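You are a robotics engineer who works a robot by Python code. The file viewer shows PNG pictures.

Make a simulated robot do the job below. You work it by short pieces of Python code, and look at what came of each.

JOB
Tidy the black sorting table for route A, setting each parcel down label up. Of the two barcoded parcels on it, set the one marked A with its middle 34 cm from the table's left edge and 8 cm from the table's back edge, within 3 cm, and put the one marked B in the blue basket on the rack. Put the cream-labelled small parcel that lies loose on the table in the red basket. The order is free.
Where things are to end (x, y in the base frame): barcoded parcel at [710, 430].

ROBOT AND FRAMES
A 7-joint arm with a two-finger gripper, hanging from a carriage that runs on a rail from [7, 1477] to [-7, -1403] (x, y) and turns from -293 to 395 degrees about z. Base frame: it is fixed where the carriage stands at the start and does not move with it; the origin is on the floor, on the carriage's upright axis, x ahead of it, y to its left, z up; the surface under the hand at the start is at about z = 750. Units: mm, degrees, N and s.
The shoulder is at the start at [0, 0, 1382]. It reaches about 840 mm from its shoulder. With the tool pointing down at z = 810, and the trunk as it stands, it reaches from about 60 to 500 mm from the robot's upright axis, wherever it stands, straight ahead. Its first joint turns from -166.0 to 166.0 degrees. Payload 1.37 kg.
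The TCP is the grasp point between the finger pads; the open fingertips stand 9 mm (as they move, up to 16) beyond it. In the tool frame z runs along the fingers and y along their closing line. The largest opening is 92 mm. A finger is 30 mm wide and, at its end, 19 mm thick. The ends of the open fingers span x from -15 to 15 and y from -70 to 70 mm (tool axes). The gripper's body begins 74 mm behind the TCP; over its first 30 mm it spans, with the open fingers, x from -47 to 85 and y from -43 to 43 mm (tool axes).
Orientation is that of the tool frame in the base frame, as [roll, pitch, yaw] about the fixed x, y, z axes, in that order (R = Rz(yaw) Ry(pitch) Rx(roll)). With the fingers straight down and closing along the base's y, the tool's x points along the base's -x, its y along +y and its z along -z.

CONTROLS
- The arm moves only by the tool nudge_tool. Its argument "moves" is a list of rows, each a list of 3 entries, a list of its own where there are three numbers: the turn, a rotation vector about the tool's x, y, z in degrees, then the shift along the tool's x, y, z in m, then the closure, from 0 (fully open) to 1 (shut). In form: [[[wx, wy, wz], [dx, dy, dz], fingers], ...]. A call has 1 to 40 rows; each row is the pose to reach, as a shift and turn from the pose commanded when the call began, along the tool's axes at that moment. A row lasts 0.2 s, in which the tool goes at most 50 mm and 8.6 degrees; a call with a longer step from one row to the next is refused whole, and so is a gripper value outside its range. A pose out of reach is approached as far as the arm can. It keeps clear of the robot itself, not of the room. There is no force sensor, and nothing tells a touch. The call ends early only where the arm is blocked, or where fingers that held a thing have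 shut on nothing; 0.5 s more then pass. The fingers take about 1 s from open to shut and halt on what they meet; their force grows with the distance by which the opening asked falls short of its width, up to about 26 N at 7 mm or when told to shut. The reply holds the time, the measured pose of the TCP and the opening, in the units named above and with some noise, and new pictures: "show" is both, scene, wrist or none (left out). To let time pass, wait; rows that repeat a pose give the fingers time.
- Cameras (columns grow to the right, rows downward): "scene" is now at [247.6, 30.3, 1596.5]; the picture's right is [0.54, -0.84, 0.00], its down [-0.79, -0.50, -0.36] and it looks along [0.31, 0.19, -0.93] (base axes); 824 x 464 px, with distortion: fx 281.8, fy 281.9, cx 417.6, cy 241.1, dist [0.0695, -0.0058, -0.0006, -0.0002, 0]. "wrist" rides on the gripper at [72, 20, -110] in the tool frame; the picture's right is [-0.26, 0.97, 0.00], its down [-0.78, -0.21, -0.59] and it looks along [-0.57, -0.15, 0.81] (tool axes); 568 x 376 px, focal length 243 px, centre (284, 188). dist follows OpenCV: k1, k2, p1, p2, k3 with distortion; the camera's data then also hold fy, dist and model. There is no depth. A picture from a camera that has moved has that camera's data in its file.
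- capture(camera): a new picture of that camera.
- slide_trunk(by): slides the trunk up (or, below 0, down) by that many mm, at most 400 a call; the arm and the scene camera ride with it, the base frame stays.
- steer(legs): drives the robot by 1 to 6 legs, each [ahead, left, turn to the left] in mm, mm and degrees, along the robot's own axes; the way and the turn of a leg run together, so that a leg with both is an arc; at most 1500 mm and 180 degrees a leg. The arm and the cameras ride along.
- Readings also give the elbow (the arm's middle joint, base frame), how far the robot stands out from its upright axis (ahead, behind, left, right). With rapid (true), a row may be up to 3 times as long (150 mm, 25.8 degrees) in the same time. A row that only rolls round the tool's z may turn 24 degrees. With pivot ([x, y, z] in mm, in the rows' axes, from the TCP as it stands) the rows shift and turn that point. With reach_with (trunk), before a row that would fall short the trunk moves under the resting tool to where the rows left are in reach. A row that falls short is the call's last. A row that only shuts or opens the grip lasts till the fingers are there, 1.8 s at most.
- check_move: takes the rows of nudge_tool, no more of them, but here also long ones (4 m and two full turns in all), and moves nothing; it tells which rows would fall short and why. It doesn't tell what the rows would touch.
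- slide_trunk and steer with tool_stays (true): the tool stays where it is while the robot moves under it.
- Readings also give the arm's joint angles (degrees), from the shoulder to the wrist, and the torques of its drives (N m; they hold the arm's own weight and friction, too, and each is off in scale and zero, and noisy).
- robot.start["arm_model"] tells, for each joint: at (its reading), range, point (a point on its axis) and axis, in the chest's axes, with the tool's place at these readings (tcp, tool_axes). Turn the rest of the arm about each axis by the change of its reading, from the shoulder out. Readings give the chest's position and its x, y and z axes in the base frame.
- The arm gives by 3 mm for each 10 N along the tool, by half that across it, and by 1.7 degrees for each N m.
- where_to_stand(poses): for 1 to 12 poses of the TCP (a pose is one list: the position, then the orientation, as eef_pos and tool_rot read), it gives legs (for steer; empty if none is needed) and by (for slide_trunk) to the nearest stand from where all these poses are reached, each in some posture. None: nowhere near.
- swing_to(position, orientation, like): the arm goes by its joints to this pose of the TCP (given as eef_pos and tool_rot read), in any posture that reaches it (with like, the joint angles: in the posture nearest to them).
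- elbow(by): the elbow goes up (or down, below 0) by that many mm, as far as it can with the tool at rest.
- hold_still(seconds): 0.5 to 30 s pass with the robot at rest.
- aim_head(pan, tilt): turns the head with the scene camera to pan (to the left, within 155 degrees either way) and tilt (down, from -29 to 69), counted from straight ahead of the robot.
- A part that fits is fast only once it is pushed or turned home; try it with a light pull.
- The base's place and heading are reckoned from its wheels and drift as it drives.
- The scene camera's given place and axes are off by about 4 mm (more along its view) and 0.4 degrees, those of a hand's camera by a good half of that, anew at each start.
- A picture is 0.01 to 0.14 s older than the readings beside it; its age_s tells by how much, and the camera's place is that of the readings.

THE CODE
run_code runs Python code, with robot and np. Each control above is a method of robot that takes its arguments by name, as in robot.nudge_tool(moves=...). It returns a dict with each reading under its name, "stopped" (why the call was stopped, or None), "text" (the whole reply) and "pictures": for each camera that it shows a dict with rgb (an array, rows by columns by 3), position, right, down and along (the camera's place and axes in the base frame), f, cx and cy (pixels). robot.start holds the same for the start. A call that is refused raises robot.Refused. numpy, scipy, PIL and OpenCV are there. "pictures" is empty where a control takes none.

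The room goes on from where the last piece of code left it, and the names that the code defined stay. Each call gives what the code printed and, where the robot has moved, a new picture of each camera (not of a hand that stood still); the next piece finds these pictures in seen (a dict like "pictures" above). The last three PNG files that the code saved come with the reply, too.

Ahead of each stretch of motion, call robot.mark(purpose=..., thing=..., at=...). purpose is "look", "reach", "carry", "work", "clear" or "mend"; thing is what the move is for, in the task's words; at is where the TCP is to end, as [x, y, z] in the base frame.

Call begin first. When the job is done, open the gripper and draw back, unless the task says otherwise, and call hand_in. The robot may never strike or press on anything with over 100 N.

Request:
begin()

```text
The code runs in /workdir/runs/start0.
t: 0.0
eef_pos: [165.6, 343.2, 1092.9]
tool_rot: [-180.0, -0.1, 180.0]
opening: 91.6
joint angles: [-73.2, -23.4, 95.1, 43.4, 0.0, -115.2, 73.2]
joint torques: [0.24, 10.58, 11.24, 5.99, -0.85, 0.08, -0.21]
elbow: [27.4, 92.3, 1226.6]
trunk travel left (down, up): [-421.0, 239.0]
robot x, y, heading: [-1.4, -4.5, -0.1]
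stands out: [318.0, 94.0, 413.0, 135.0]
chest position: [-0.4, 1.2, 1381.4]
chest axes: [[1.0, 0.0, 0.0], [0.0, 1.0, 0.0], [0.0, 0.0, 1.0]]
head pan, tilt: [32.5, 68.8]
at 0 s; pictures: scene, wrist
```

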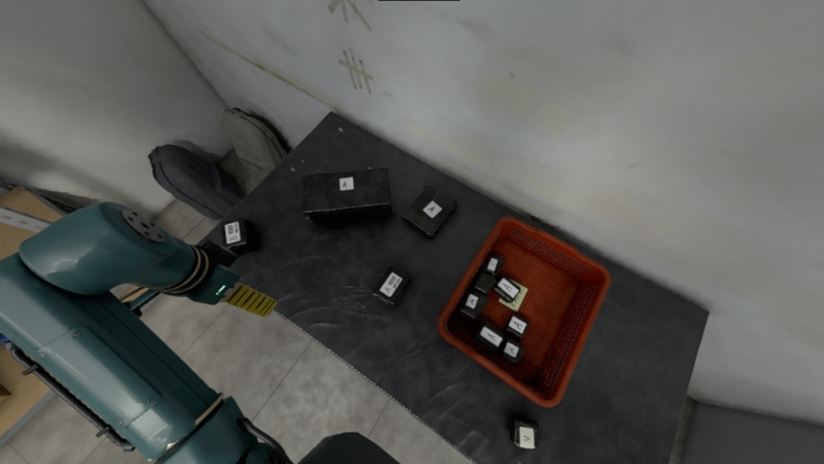

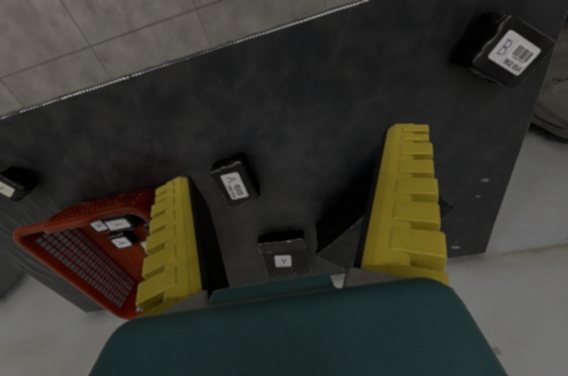

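```python
import cv2, json
from PIL import Image
s=robot.start
print({k:v for k,v in s.items() if k not in('pictures',)})
for k,p in s['pictures'].items():
    print(k,{a:b for a,b in p.items() if a!='rgb'})
def save(p,name,box=None,sc=2):
    im=p['rgb'] if isinstance(p,dict) else p
    if box: im=im[box[1]:box[3],box[0]:box[2]]
    im=cv2.resize(np.array(im).astype(np.uint8),None,fx=sc,fy=sc,interpolation=cv2.INTER_CUBIC)
    Image.fromarray(im).save(name)
save(s['pictures']['scene'],'a.png',sc=2)
save(s['pictures']['wrist'],'b.png',sc=2)
```

```text
{'stopped': None, 'text': 't: 0.0\neef_pos: [165.6, 343.2, 1092.9]\ntool_rot: [-180.0, -0.1, 180.0]\nopening: 91.6\njoint angles: [-73.2, -23.4, 95.1, 43.4, 0.0, -115.2, 73.2]\njoint torques: [0.24, 10.58, 11.24, 5.99, -0.85, 0.08, -0.21]\nelbow: [27.4, 92.3, 1226.6]\ntrunk travel left (down, up): [-421.0, 239.0]\nrobot x, y, heading: [-1.4, -4.5, -0.1]\nstands out: [318.0, 94.0, 413.0, 135.0]\nchest position: [-0.4, 1.2, 1381.4]\nchest axes: [[1.0, 0.0, 0.0], [0.0, 1.0, 0.0], [0.0, 0.0, 1.0]]\nhead pan, tilt: [32.5, 68.8]', 't': 0.0, 'eef_pos': [165.6, 343.2, 1092.9], 'tool_rot': [-180.0, -0.1, 180.0], 'opening': 91.6, 'joint angles': [-73.2, -23.4, 95.1, 43.4, 0.0, -115.2, 73.2], 'joint torques': [0.24, 10.58, 11.24, 5.99, -0.85, 0.08, -0.21], 'elbow': [27.4, 92.3, 1226.6], 'trunk travel left (down, up)': [-421.0, 239.0], 'robot x, y, heading': [-1.4, -4.5, -0.1], 'stands out': [318.0, 94.0, 413.0, 135.0], 'chest position': [-0.4, 1.2, 1381.4], 'chest axes': [[1.0, 0.0, 0.0], [0.0, 1.0, 0.0], [0.0, 0.0, 1.0]], 'head pan, tilt': [32.5, 68.8], 'arm_model': {'at': [-73.24, -23.36, 95.11, 43.38, 0.0, -115.16, 73.23], 'range': [[-164.0, 164.0], [-66.0, 124.0], [-26.0, 95.0], [2.0, 147.0], [-164.0, 164.0], [-115.0, 115.0], [-172.0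, 172.0]], 'point': [[0.0, 0.0, 98.3], [0.0, 0.0, 0.0], [-17.8, -59.2, -143.1], [28.0, 93.1, -158.6], [56.7, 188.1, -150.8], [166.2, 342.4, -66.7], [166.2, 342.3, -136.7]], 'axis': [[0.0, 0.0, -1.0], [0.9575, -0.2884, 0.0], [0.9575, -0.2884, 0.0], [0.9575, -0.2884, 0.0], [0.2611, 0.8669, 0.4246], [0.9575, -0.2884, 0.0], [-0.0002, -0.0007, -1.0]], 'slides': [False, False, False, False, False, False, False], 'tcp': [166.2, 342.2, -289.7], 'tool_axes': [[-1.0, -0.0001, 0.0002], [-0.0001, 1.0, -0.0007], [-0.0002, -0.0007, -1.0]]}}
scene {'position': array([ 247.6,   30.3, 1596.5]), 'right': array([ 0.5369, -0.8436,  0.    ]), 'down': array([-0.7863, -0.5004, -0.3624]), 'along': array([ 0.3057,  0.1946, -0.932 ]), 'f': 281.8, 'cx': 417.6, 'cy': 241.1, 'fy': 281.9, 'dist': array([ 0.0695, -0.0058, -0.0006, -0.0002,  0.    ]), 'model': 'radial', 'age_s': 0.026}
wrist {'position': array([  94.8,  361.3, 1203.6]), 'right': array([ 2.619e-01,  9.651e-01, -8.000e-04]), 'down': array([ 0.7799, -0.2112,  0.5892]), 'along': array([ 0.5685, -0.1549, -0.808 ]), 'f': 243.2, 'cx': 284.0, 'cy': 188.0, 'age_s': 0.053}
at 0 s; pictures: a.png, b.png
```

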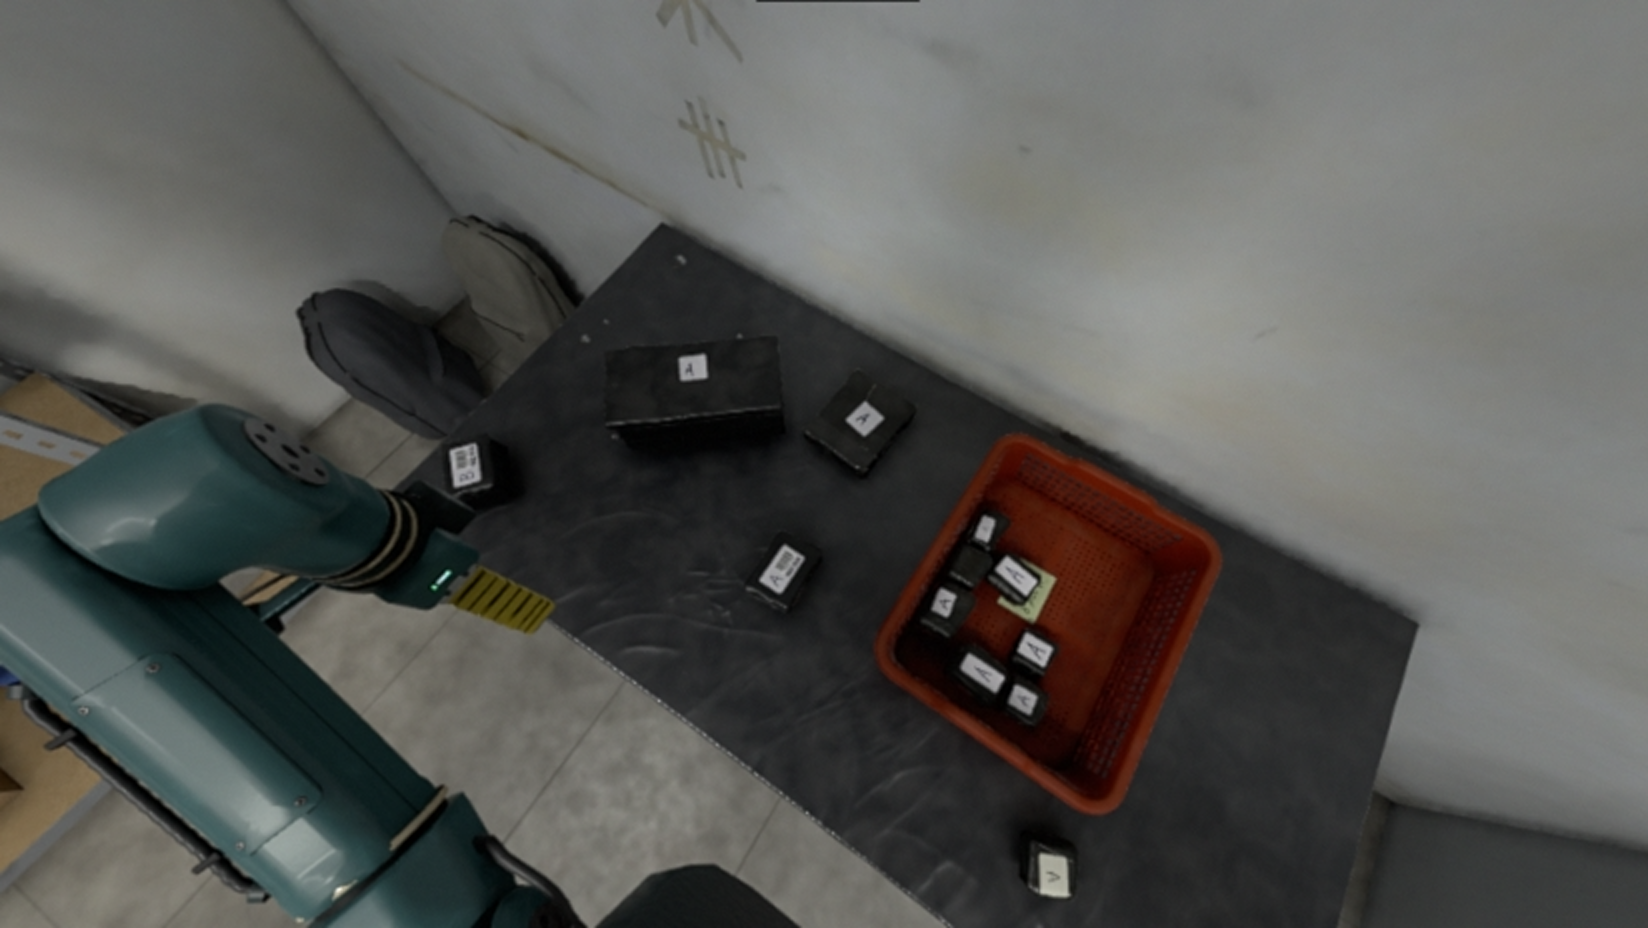

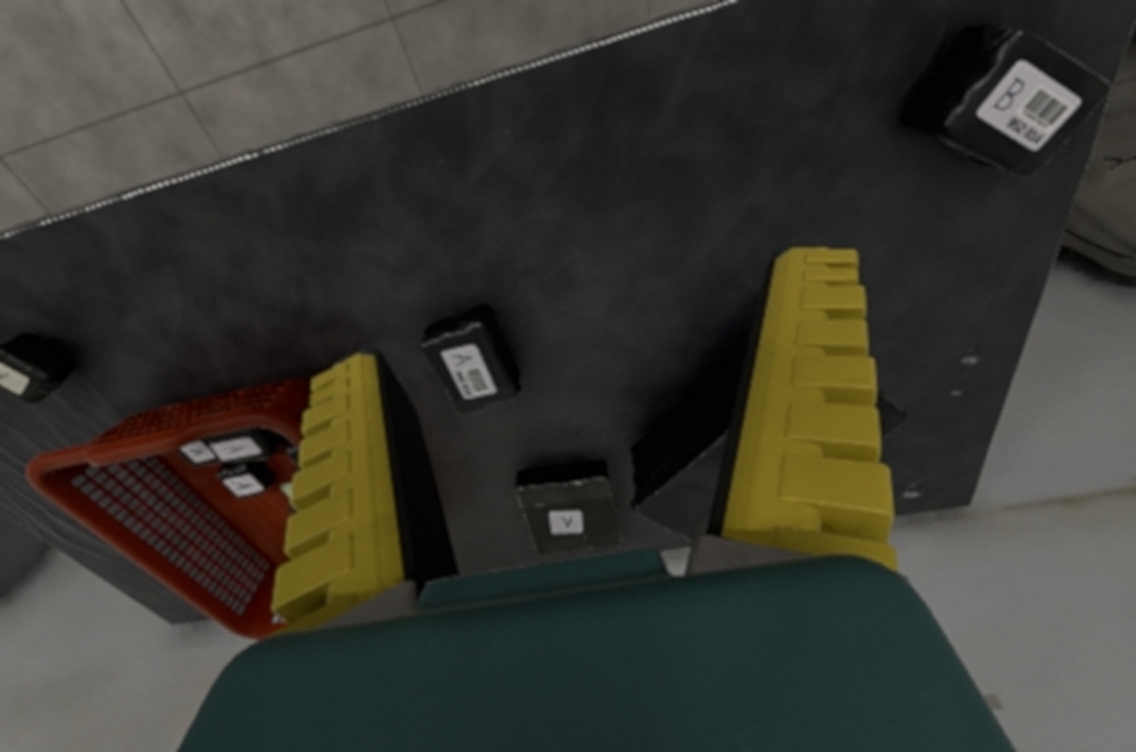

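```python
from scipy.spatial.transform import Rotation as Rot
np.set_printoptions(precision=1,suppress=True)
def Kd(p):
    K=np.array([[p['f'],0,p['cx']],[0,p.get('fy',p['f']),p['cy']],[0,0,1.]])
    return K,np.array(p.get('dist',np.zeros(5)),float)
def axes(p): return np.array([p['right'],p['down'],p['along']],float)
def ray(p,u,v):
    K,d=Kd(p)
    xy=cv2.undistortPointsIter(np.array([[[u,v]]],float),K,d,None,None,(3,100,1e-10))[0,0]
    r=axes(p).T@np.array([xy[0],xy[1],1]); return r/np.linalg.norm(r)
def onz(p,u,v,z):
    r=ray(p,u,v); o=np.array(p['position'],float); return o+r*(z-o[2])/r[2]
def proj(p,P):
    K,d=Kd(p); P=np.atleast_2d(np.array(P,float))
    c=(P-np.array(p['position']))@axes(p).T
    return cv2.projectPoints(c.reshape(-1,1,3),np.zeros(3),np.zeros(3),K,d)[0].reshape(-1,2)
def tri(obs):
    A=np.zeros((3,3));b=np.zeros(3)
    for p,u,v in obs:
        r=ray(p,u,v);M=np.eye(3)-np.outer(r,r);A+=M;b+=M@np.array(p['position'])
    X=np.linalg.solve(A,b)
    return X,[np.round(proj(p,X)[0]-[u,v],1) for p,u,v in obs]
def ortho(p,z,x0,x1,y0,y1,res=1.,grid=50,gain=1.5,name=None):
    xs=np.arange(x1,x0,-res);ys=np.arange(y1,y0,-res)
    Y,X=np.meshgrid(ys,xs)
    P=np.stack([X,Y,np.full_like(X,z)],-1).reshape(-1,3)
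    c=(P-np.array(p['position']))@axes(p).T
    K,d=Kd(p); x=c[:,0]/c[:,2]; y=c[:,1]/c[:,2]; r2=x*x+y*y
    k=1+d[0]*r2+d[1]*r2*r2
    u=(x*k+2*d[2]*x*y+d[3]*(r2+2*x*x))*K[0,0]+K[0,2]; v=(y*k+d[2]*(r2+2*y*y)+2*d[3]*x*y)*K[1,1]+K[1,2]
    bad=(c[:,2]<=0)|(r2>6); u[bad]=-10
    im=cv2.remap(np.array(p['rgb']).astype(np.uint8),u.reshape(X.shape).astype(np.float32),v.reshape(X.shape).astype(np.float32),cv2.INTER_CUBIC)
    im=np.ascontiguousarray((255*(im/255.)**(1/gain)).astype(np.uint8))
    if grid:
        ov=im.copy()
        for gx in np.arange(np.ceil(x0/grid)*grid,x1,grid):
            r=int(round((x1-gx)/res));cv2.line(ov,(0,r),(im.shape[1],r),(0,255,255),1)
        for gy in np.arange(np.ceil(y0/grid)*grid,y1,grid):
            r=int(round((y1-gy)/res));cv2.line(ov,(r,0),(r,im.shape[0]),(0,255,255),1)
        im=cv2.addWeighted(ov,.25,im,.75,0)
        for gx in np.arange(np.ceil(x0/grid)*grid,x1,grid):
            cv2.putText(im,'%d'%gx,(0,int((x1-gx)/res)),0,.4,(255,255,0),1)
        for gy in np.arange(np.ceil(y0/grid)*grid,y1,grid):
            cv2.putText(im,'%d'%gy,(int((y1-gy)/res),12),0,.4,(255,255,0),1)
    if name: Image.fromarray(im).save(name)
    return im
S0=s['pictures']['scene'];W0=s['pictures']['wrist']
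print('A',tri([(S0,391,284),(W0,234.5,185.5)]))
print('B',tri([(S0,232.5,232.5),(W0,514.5,52)]))
print('flat',tri([(S0,432.3,209),(W0,283,261)]))
print('BL corner',tri([(S0,331.5,111),(W0,485,252)]))
for u,v in [(331.5,111),(709,313),(275,311),(472,462),(669,463),(200,243)]: print(onz(S0,u,v,750))
ortho(S0,750,100,900,-700,900,1.1,100,name='a.png')
def crop(p,box,sc,gain=1.8,name=None):
    im=np.array(p['rgb'])[box[1]:box[3],box[0]:box[2]].astype(np.uint8)
    im=cv2.resize(im,None,fx=sc,fy=sc,interpolation=cv2.INTER_CUBIC)
    im=(255*(im/255.)**(1/gain)).astype(np.uint8)
    if name: Image.fromarray(im).save(name)
    return im
crop(S0,(200,130,480,320),5,name='b.png');crop(S0,(420,200,640,464),4,name='c.png');
```

```text
A (array([354. , 188.2, 794.5]), [array([0.1, 1.7]), array([1.9, 1.4])])
B (array([234.9, 685.7, 786.4]), [array([0.6, 0.5]), array([ 1.8, -0.1])])
flat (array([630.1, 216.2, 785.3]), [array([0.4, 1.1]), array([1.2, 0.8])])
BL corner (array([810.3, 786.4, 732.1]), [array([0.2, 0.2]), array([0.5, 0.1])])
[799.  772.2 750. ]
[ 778.3 -589.6  750. ]
[121.7 437.9 750. ]
[ 115.7 -208.4  750. ]
[ 371.4 -586.2  750. ]
[157.6 772.4 750. ]
at 0 s; pictures: a.png, b.png, c.png
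```

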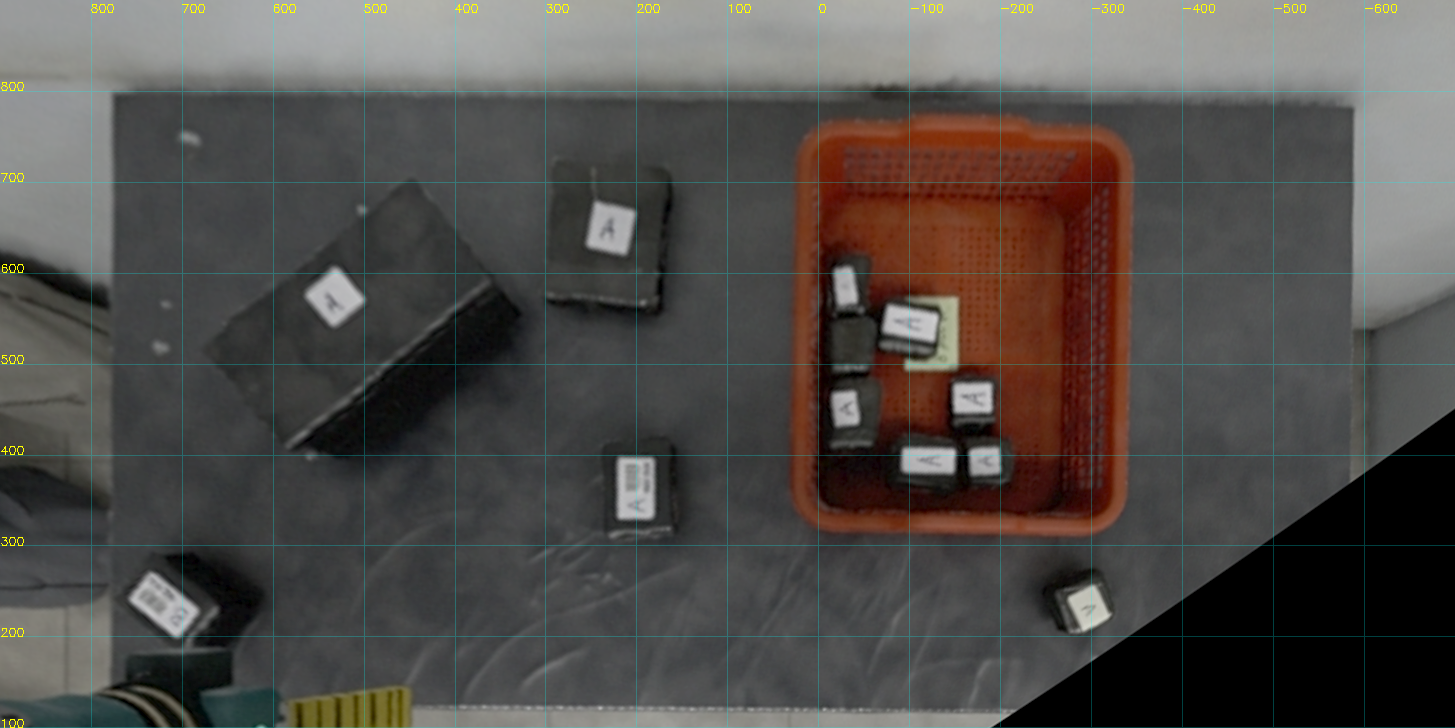

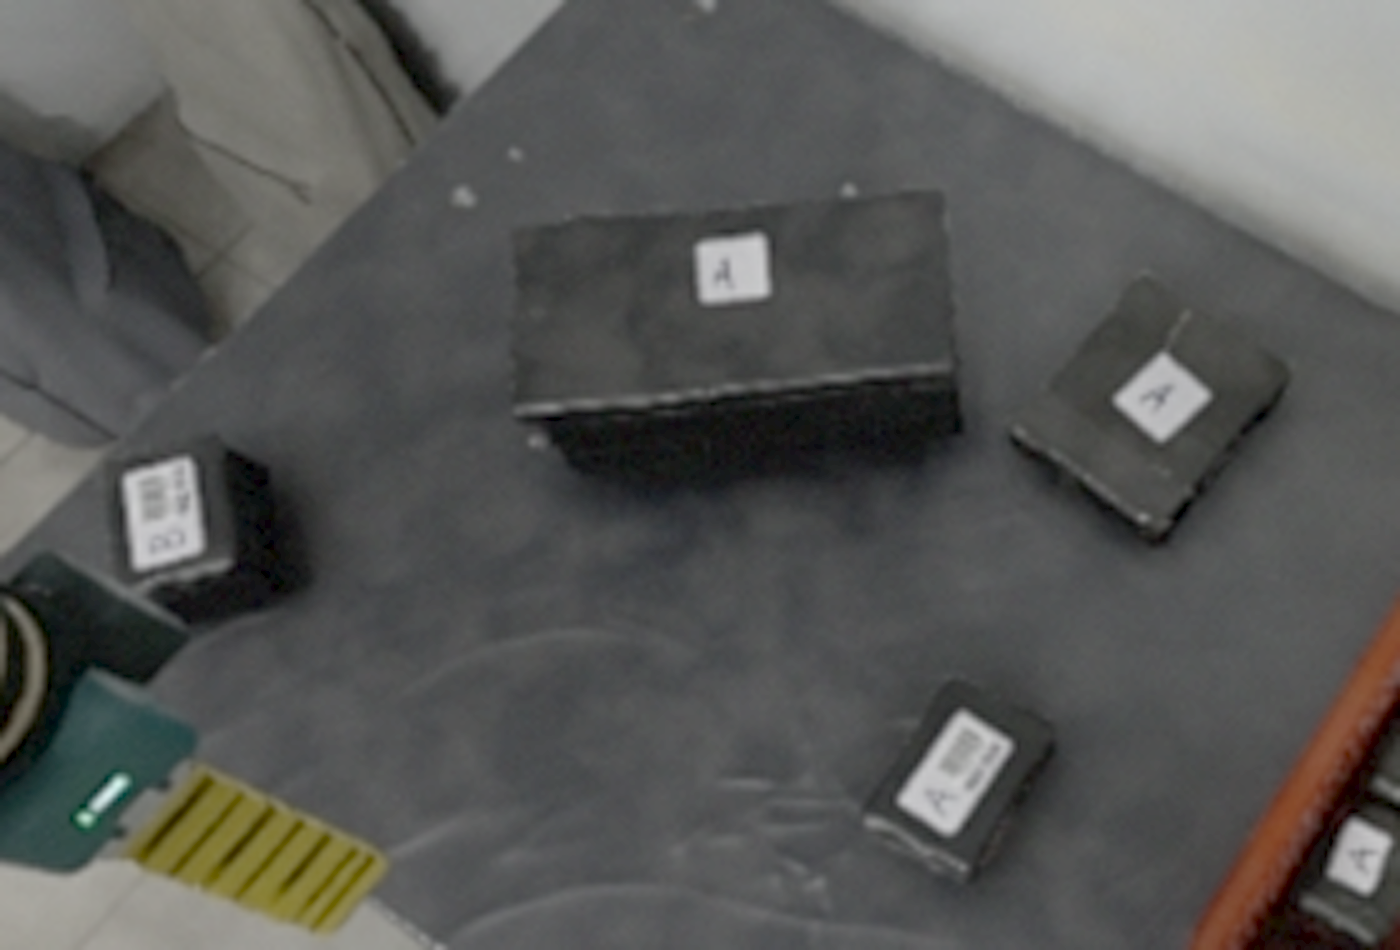

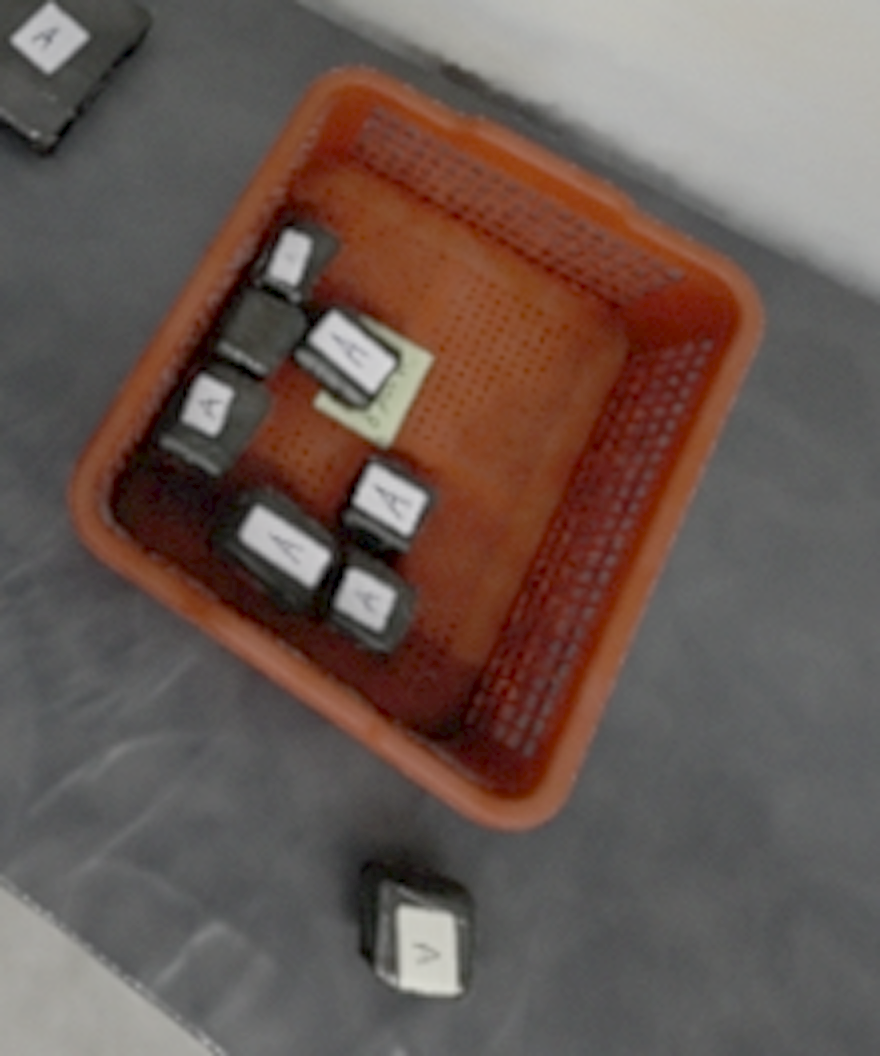

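```python
robot.mark(purpose="look",thing="blue basket on the rack",at=s['eef_pos'])
r=robot.aim_head(pan=110,tilt=45)
print(r['text'])
S1=r['pictures']['scene'];print({a:b for a,b in S1.items() if a!='rgb'})
crop(S1,(0,0,824,464),2,1.3,'a.png');
```

```text
t: 1.9
eef_pos: [165.6, 343.2, 1092.9]
tool_rot: [-180.0, -0.1, 180.0]
opening: 91.6
joint angles: [-73.2, -23.4, 95.1, 43.4, 0.0, -115.2, 73.2]
joint torques: [0.53, 10.53, 11.54, 6.22, -0.84, 0.14, -0.23]
elbow: [27.4, 92.3, 1226.6]
trunk travel left (down, up): [-421.0, 239.0]
robot x, y, heading: [-1.4, -4.5, -0.1]
stands out: [303.0, 94.0, 413.0, 135.0]
chest position: [-0.4, 1.2, 1381.4]
chest axes: [[1.0, 0.0, 0.0], [0.0, 1.0, 0.0], [0.0, 0.0, 1.0]]
head pan, tilt: [110.1, 44.9]
{'position': array([ 171.8,   77.3, 1625.7]), 'right': array([0.9, 0.3, 0. ]), 'down': array([ 0.2, -0.7, -0.7]), 'along': array([-0.2,  0.7, -0.7]), 'f': 281.8, 'cx': 417.6, 'cy': 241.1, 'fy': 281.9, 'dist': array([ 0.1, -0. , -0. , -0. ,  0. ]), 'model': 'radial', 'age_s': 0.034}
at 2 s; pictures: scene, wrist, a.png
```

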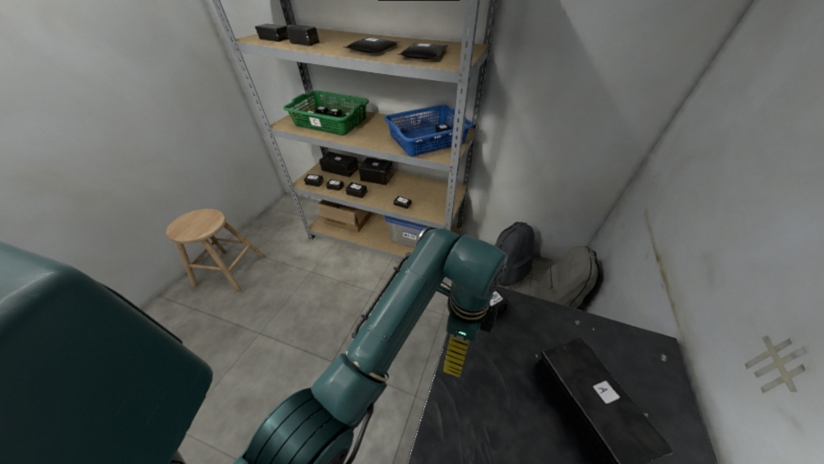

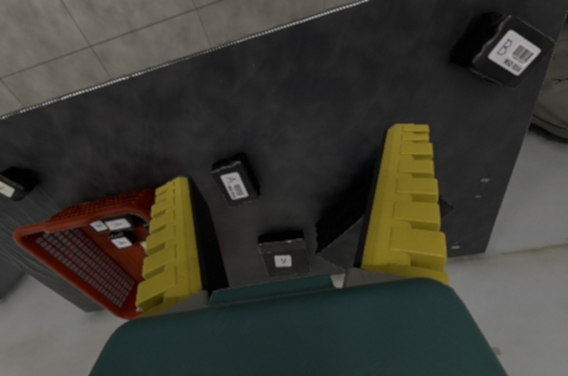

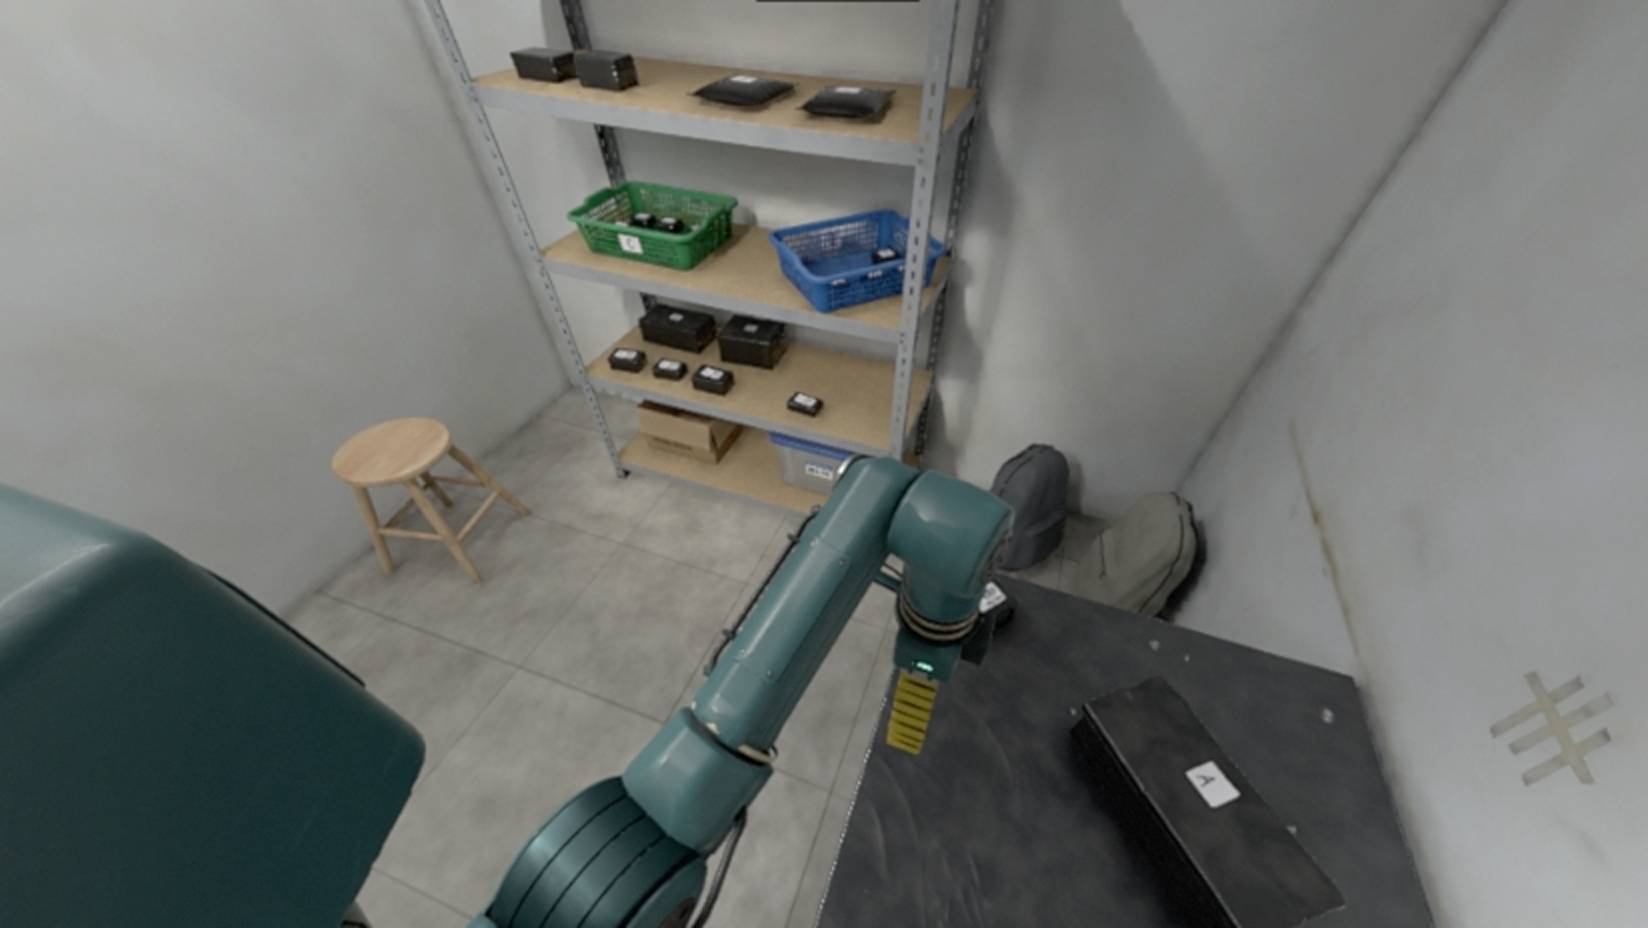

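```python
def ony(p,u,v,y):
    r=ray(p,u,v); o=np.array(p['position'],float); return o+r*(y-o[1])/r[1]
f=onz(S1,310.5,238,0);print('foot',f)
for n,(u,v) in dict(sh3L=(272,128),sh3R=(450,165),sh4L=(236,41),sh4R=(458,72),sh4Rb=(458,82),sh2L=(294,186),sh2R=(445,225)).items(): print(n,ony(S1,u,v,f[1]))
print('stool',onz(S1,240,290,0),onz(S1,263,257,0))
print('bigbox label',tri([(S0,346.5,183.8),(S1,606,392)]))
print('bigbox c1',tri([(S0,303,212),(S1,541.5,352.5)]))
print('bigbox c2',tri([(S0,302.5,176),(S1,580,338)]))
print('bigbox c3',tri([(S0,388.5,168),(S1,672,452)]))
print('corner',tri([(S0,331.5,111),(S1,676,338),(W0,485,252)]))
crop(S1,(340,20,520,200),5,1.3,'a.png');
AM=s['arm_model']
def fk(q,full=False):
    T=np.eye(4);pts=[]
    for i in range(7):
        a=np.array(AM['axis'][i]);a=a/np.linalg.norm(a);p=np.array(AM['point'][i])
        pts.append(T[:3,:3]@p+T[:3,3])
        R=Rot.from_rotvec(a*np.radians(q[i]-AM['at'][i])).as_matrix()
        M=np.eye(4);M[:3,:3]=R;M[:3,3]=p-R@p;T=T@M
    P=T[:3,:3]@np.array(AM['tcp'])+T[:3,3];R=T[:3,:3]@np.array(AM['tool_axes']).T
    return (P,R,np.array(pts)) if full else (P,R)
print(fk([0]*7,True))
def Rdown(yaw=0,tilt=0,az=None):
    # yaw about z from start orientation; tilt leans the fingertips toward azimuth az
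    if az is None: az=yaw
    R=Rot.from_euler('z',yaw,degrees=True)*Rot.from_matrix(np.diag([-1.,1,-1]))
    ax=np.array([np.sin(np.radians(az)),-np.cos(np.radians(az)),0])
    return Rot.from_rotvec(ax*np.radians(tilt))*R
def rpy(R): return [float(x) for x in R.as_euler('xyz',degrees=True)]
for t in (0,15,25,30,35,45):
    print(t,Rdown(0,t).apply([0,0,100]),robot.where_to_stand(poses=[[705,430,772]+rpy(Rdown(0,t)),[700,430,900]+rpy(Rdown(0,t))])['text'])
```

```text
foot [-1221.9  1339.8     0. ]
sh3L [-1189.5  1339.8   902.3]
sh3R [-115.6 1339.8  886.3]
sh4L [-1201.1  1339.8  1303.1]
sh4R [-118.9 1339.8 1290.4]
sh4Rb [-115.  1339.8 1256.1]
sh2L [-1191.1  1339.8   507.8]
sh2R [-112.3 1339.8  483.1]
stool [-1359.5   750.     -0. ] [-1429.9  1043.6     0. ]
bigbox label (array([564.1, 518.1, 764.6]), [array([0.2, 1.1]), array([ 1.2, -0.6])])
bigbox c1 (array([404.5, 579.3, 748.4]), [array([0.3, 1.7]), array([ 1.6, -0.8])])
bigbox c2 (array([505.1, 655.5, 771.9]), [array([0.2, 1.1]), array([ 1.1, -0.6])])
bigbox c3 (array([694.4, 435.4, 759.6]), [array([0.1, 1.7]), array([ 2.6, -0.8])])
corner (array([797.2, 780.4, 740.1]), [array([-1.2,  1.5]), array([3.7, 1.7]), array([ 1. , -0.1])])
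(array([  -0.1,  -60.4, -826. ]), array([[-1.,  0., -0.],
       [ 0.,  1., -0.],
       [ 0., -0., -1.]]), array([[   0. ,    0. ,   98.3],
       [   0. ,    0. ,    0. ],
       [  -0. ,   -0. , -155.9],
       [  35.1,    0. , -311.8],
       [  -0. ,   -0. , -404.9],
       [  -0. ,  -60.4, -603. ],
       [  -0.1,  -60.4, -673. ]]))
0 [   0.    0. -100.] legs: None
by: None
15 [ 25.9   0.  -96.6] legs: None
by: None
25 [ 42.3   0.  -90.6] legs: None
by: None
30 [ 50.    0.  -86.6] legs: None
by: None
35 [ 57.4   0.  -81.9] legs: [[1.8, 370.3, 0.0]]
by: -400.0
45 [ 70.7   0.  -70.7] legs: [[1.8, 370.3, 0.0]]
by: -400.0
at 2 s; pictures: scene, wrist, a.png
```

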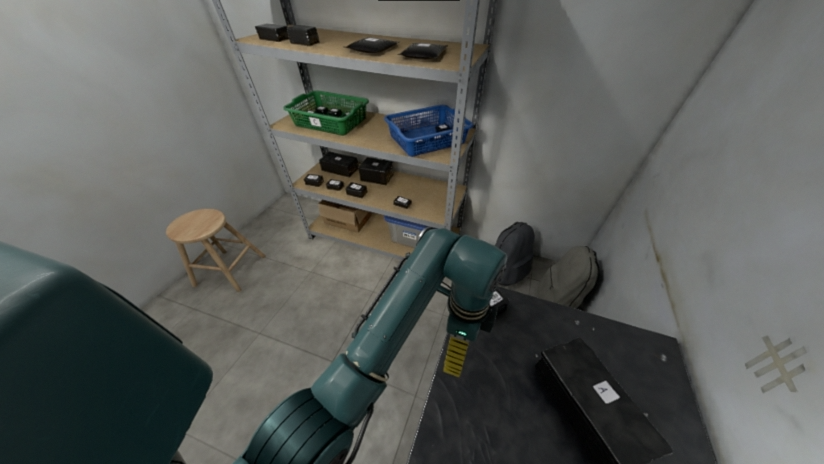

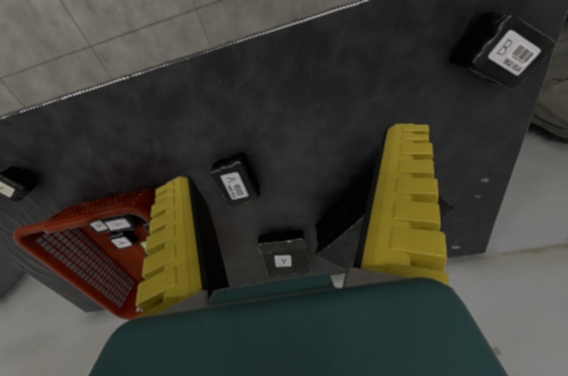

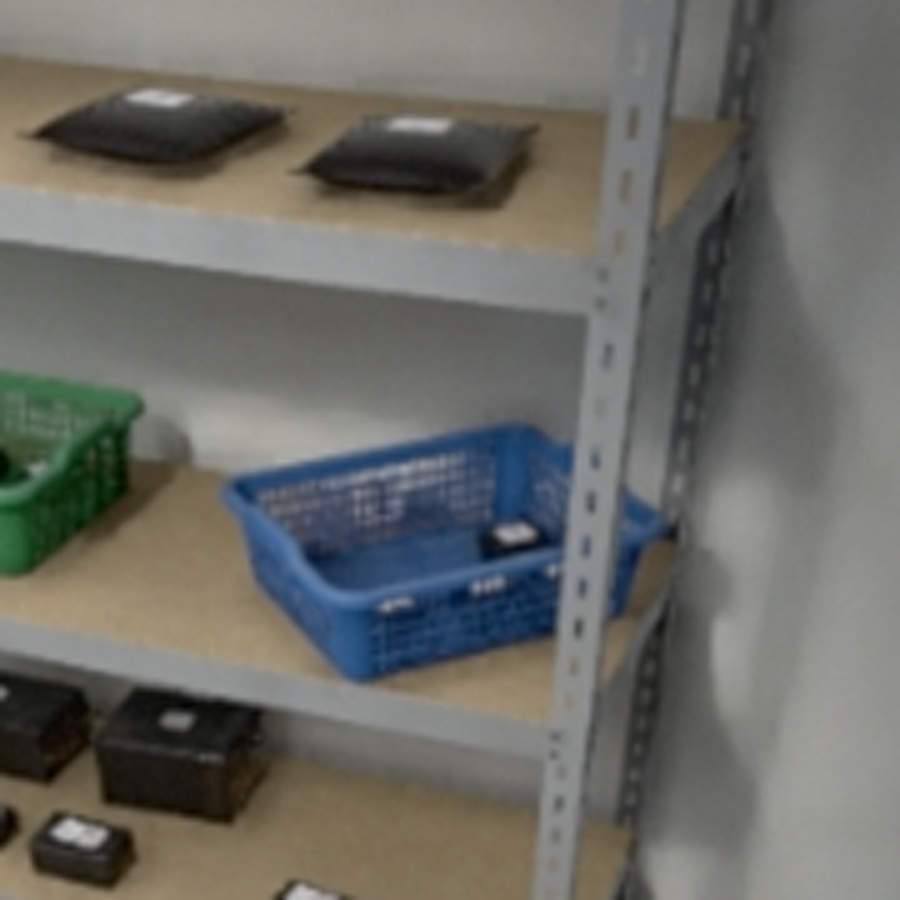

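```python
def pose(r): return np.array(r['eef_pos'],float),Rot.from_euler('xyz',r['tool_rot'],degrees=True)
def overlay(p,segs,box,sc,gain=1.8,name=None,col=(255,0,0)):
    im=np.ascontiguousarray(crop(p,box,sc,gain))
    for a,b in segs:
        pts=proj(p,np.linspace(a,b,8));pts=((pts-[box[0],box[1]]+.5)*sc-.5)
        cv2.polylines(im,[np.round(pts).astype(np.int32)],False,col,1,cv2.LINE_AA)
    if name: Image.fromarray(im).save(name)
    return im
def boxsegs(c,size,yaw,z0=750):
    R=Rot.from_euler('z',yaw,degrees=True)
    b=[R.apply([sx*size[0]/2,sy*size[1]/2,0])+[c[0],c[1],z0] for sx,sy in[(1,1),(1,-1),(-1,-1),(-1,1)]]
    t=[x+[0,0,size[2]] for x in b]
    return [(b[i],b[(i+1)%4]) for i in range(4)]+[(t[i],t[(i+1)%4]) for i in range(4)]+[(b[i],t[i]) for i in range(4)]
P0,R0=pose(s)
T=lambda *x:P0+R0.apply(x)
segs=[(T(-47,-43,-74),T(85,-43,-74)),(T(-47,-43,-104),T(85,-43,-104)),(T(-47,-43,-74),T(-47,-43,-104)),(T(85,-43,-74),T(85,-43,-104)),(T(-15,-70,9),T(15,-70,9)),(T(0,0,0),T(0,0,-223)),(T(72,20,-110),T(72,20,-113)),(T(-47,43,-74),T(-47,43,-104)),(T(-47,43,-74),T(-47,-43,-74))]
overlay(S1,segs,(390,220,540,400),6,name='a.png')
overlay(S0,segs,(100,190,300,340),6,name='b.png')
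crop(W0,(190,130,480,300),5,2.2,'c.png');
```

```text
at 2 s; pictures: a.png, b.png, c.png
```

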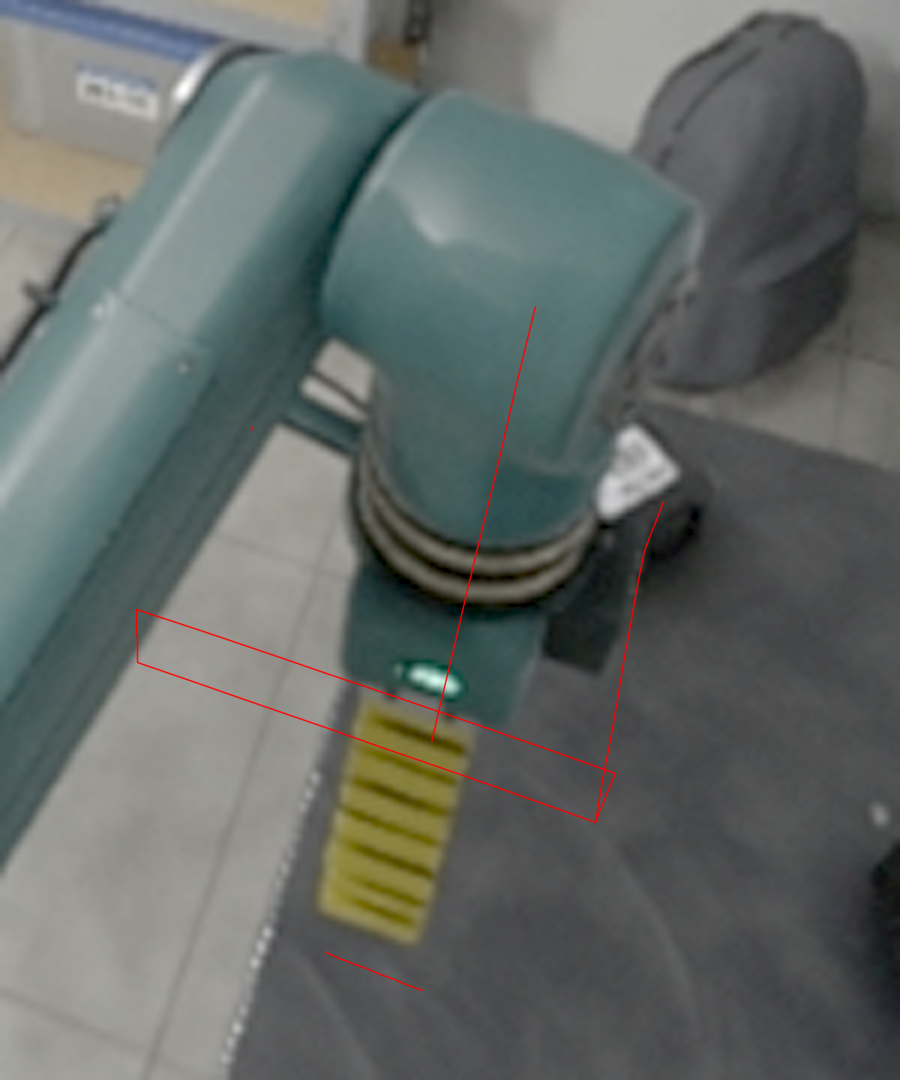

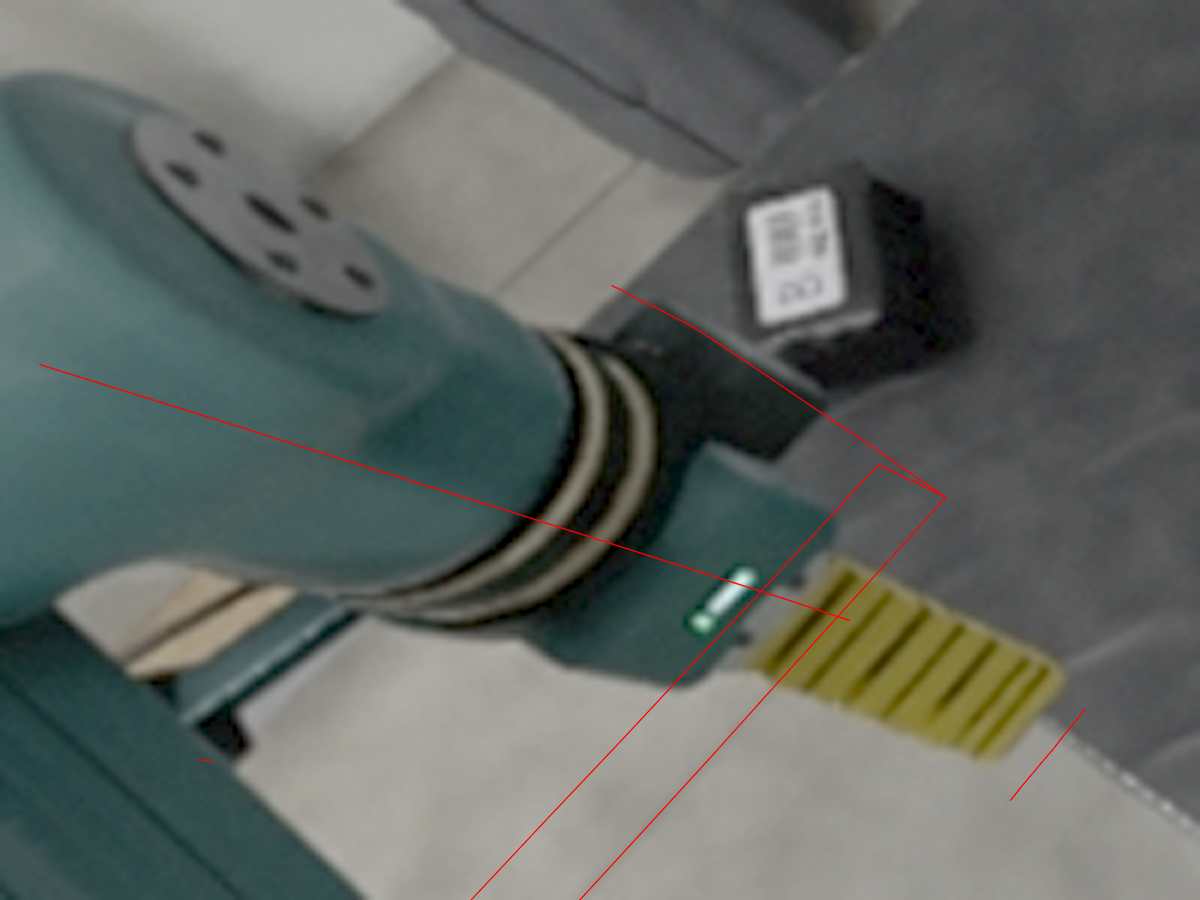

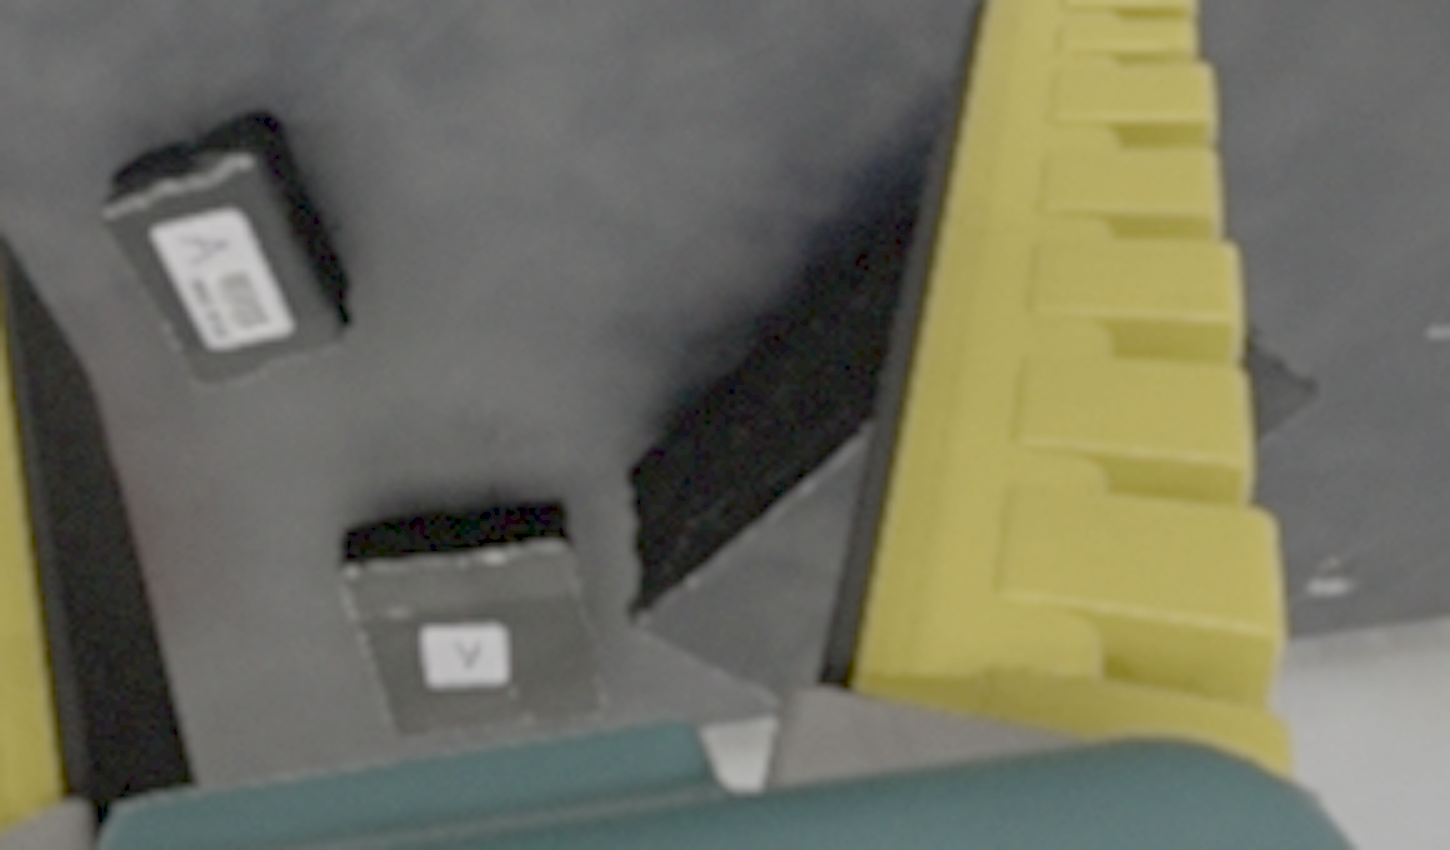

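```python
from scipy.optimize import least_squares
tt=lambda X:R0.inv().apply(X-P0)
for n,a,b in [('blk',(237,257),(490.3,331.5)),('teal',(239,277),(474.5,341)),('teal2',(214,304),(447,332)),('tip',(277,302),(459.5,377)),('tip2',(265,317),(443,371)),('fbase',(240,282.5),(468.5,342)),('fbase2',(225,301),(450,337))]:
    X,e=tri([(S0,*a),(S1,*b)]);print(n,tt(X),e)
def fitbox(obs,x0,z0=750):
    # obs: (pic,u,v,(sx,sy,top))
    def res(x):
        R=Rot.from_euler('z',x[5],degrees=True);o=[]
        for p,u,v,(sx,sy,t) in obs:
            o+=list(proj(p,R.apply([sx*x[2]/2,sy*x[3]/2,t*x[4]])+[x[0],x[1],z0])[0]-[u,v])
        return o
    f=least_squares(res,x0);return f.x,np.round(f.fun,1)
cS=lambda u,v:(S0,200+u/5-.4,130+v/5-.4)
cW=lambda u,v:(W0,190+u/5-.4,130+v/5-.4)
BIG,e=fitbox([(*cS(944,190),(1,1,1)),(*cS(952,370),(1,-1,1)),(*cS(962,432),(1,-1,0)),(*cS(513,414),(-1,-1,1)),(*cS(513,230),(-1,1,1)),(*cS(580,475),(-1,-1,0)),
 (*cW(633,618),(1,-1,1)),(*cW(630,470),(1,-1,0)),(*cW(782,703),(1,1,1)),(*cW(1320,388),(-1,1,1))],[523,467,260,128,88,-50]);print(BIG,e)
PA,e=fitbox([(*cS(952,678),(1,1,1)),(*cS(1054,725),(1,-1,1)),(*cS(968,875),(-1,-1,1)),(*cS(864,820),(-1,1,1)),
 (*cW(350,330),(1,1,1)),(*cW(205,390),(1,-1,1)),(*cW(102,213),(-1,-1,1)),(*cW(255,155),(-1,1,1)),(*cW(272,110),(-1,1,0)),(*cW(115,170),(-1,-1,0))],[355,188,95,62,35,0]);print(PA,e)
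sg=boxsegs(BIG,BIG[2:5],BIG[5])+boxsegs(PA,PA[2:5],PA[5])
overlay(S0,sg,(280,140,480,320),5,name='a.png')
b=crop(W0,(430,0,568,110),6,2.4);c=crop(W0,(0,150,60,260),6,2.4)
Image.fromarray(np.hstack([b,c])).save('b.png')
b=crop(S0,(205,205,275,275),10,2.2);c=crop(S0,(490,394,560,464),10,2.2)
Image.fromarray(np.hstack([b,c])).save('c.png')
```

```text
blk [-45.8  19.5 -45.2] [array([0.3, 1. ]), array([ 0.8, -0.5])]
teal [-22.7  -7.9 -44.4] [array([0.3, 1.3]), array([ 1. , -0.7])]
teal2 [ 28.   -8.2 -44.2] [array([0.4, 1.6]), array([ 1.1, -0.8])]
tip [-13.1 -41.4  46.8] [array([0.3, 1.2]), array([ 1. , -0.7])]
tip2 [ 20.1 -38.9  54.1] [array([0.3, 1.4]), array([ 1.1, -0.8])]
fbase [-13.6  -1.5 -21.7] [array([0.4, 1.5]), array([ 1.1, -0.8])]
fbase2 [ 21.5  -3.  -19.6] [array([0.4, 1.6]), array([ 1.2, -0.8])]
[517.3 458.4 264.9 114.9  90.8 -53.1] [ 1.1  5.3  1.2  1.6  1.6  2.3 -0.6 -1.5  1.7  2.2 -3.2 -0.8  1.7  0.5
 -1.6  1.9  6.2  2.1 -0.8  0.9]
[355.1 186.8  96.7  71.1  38.3   5.5] [-0.7  1.1  0.1  2.3  1.4  2.4  0.3  1.9  1.6  2.3  1.6 -0.9 -0.3  0.3
  0.7  1.1 -0.1  0.9  1.5 -0.7]
at 2 s; pictures: a.png, b.png, c.png
```

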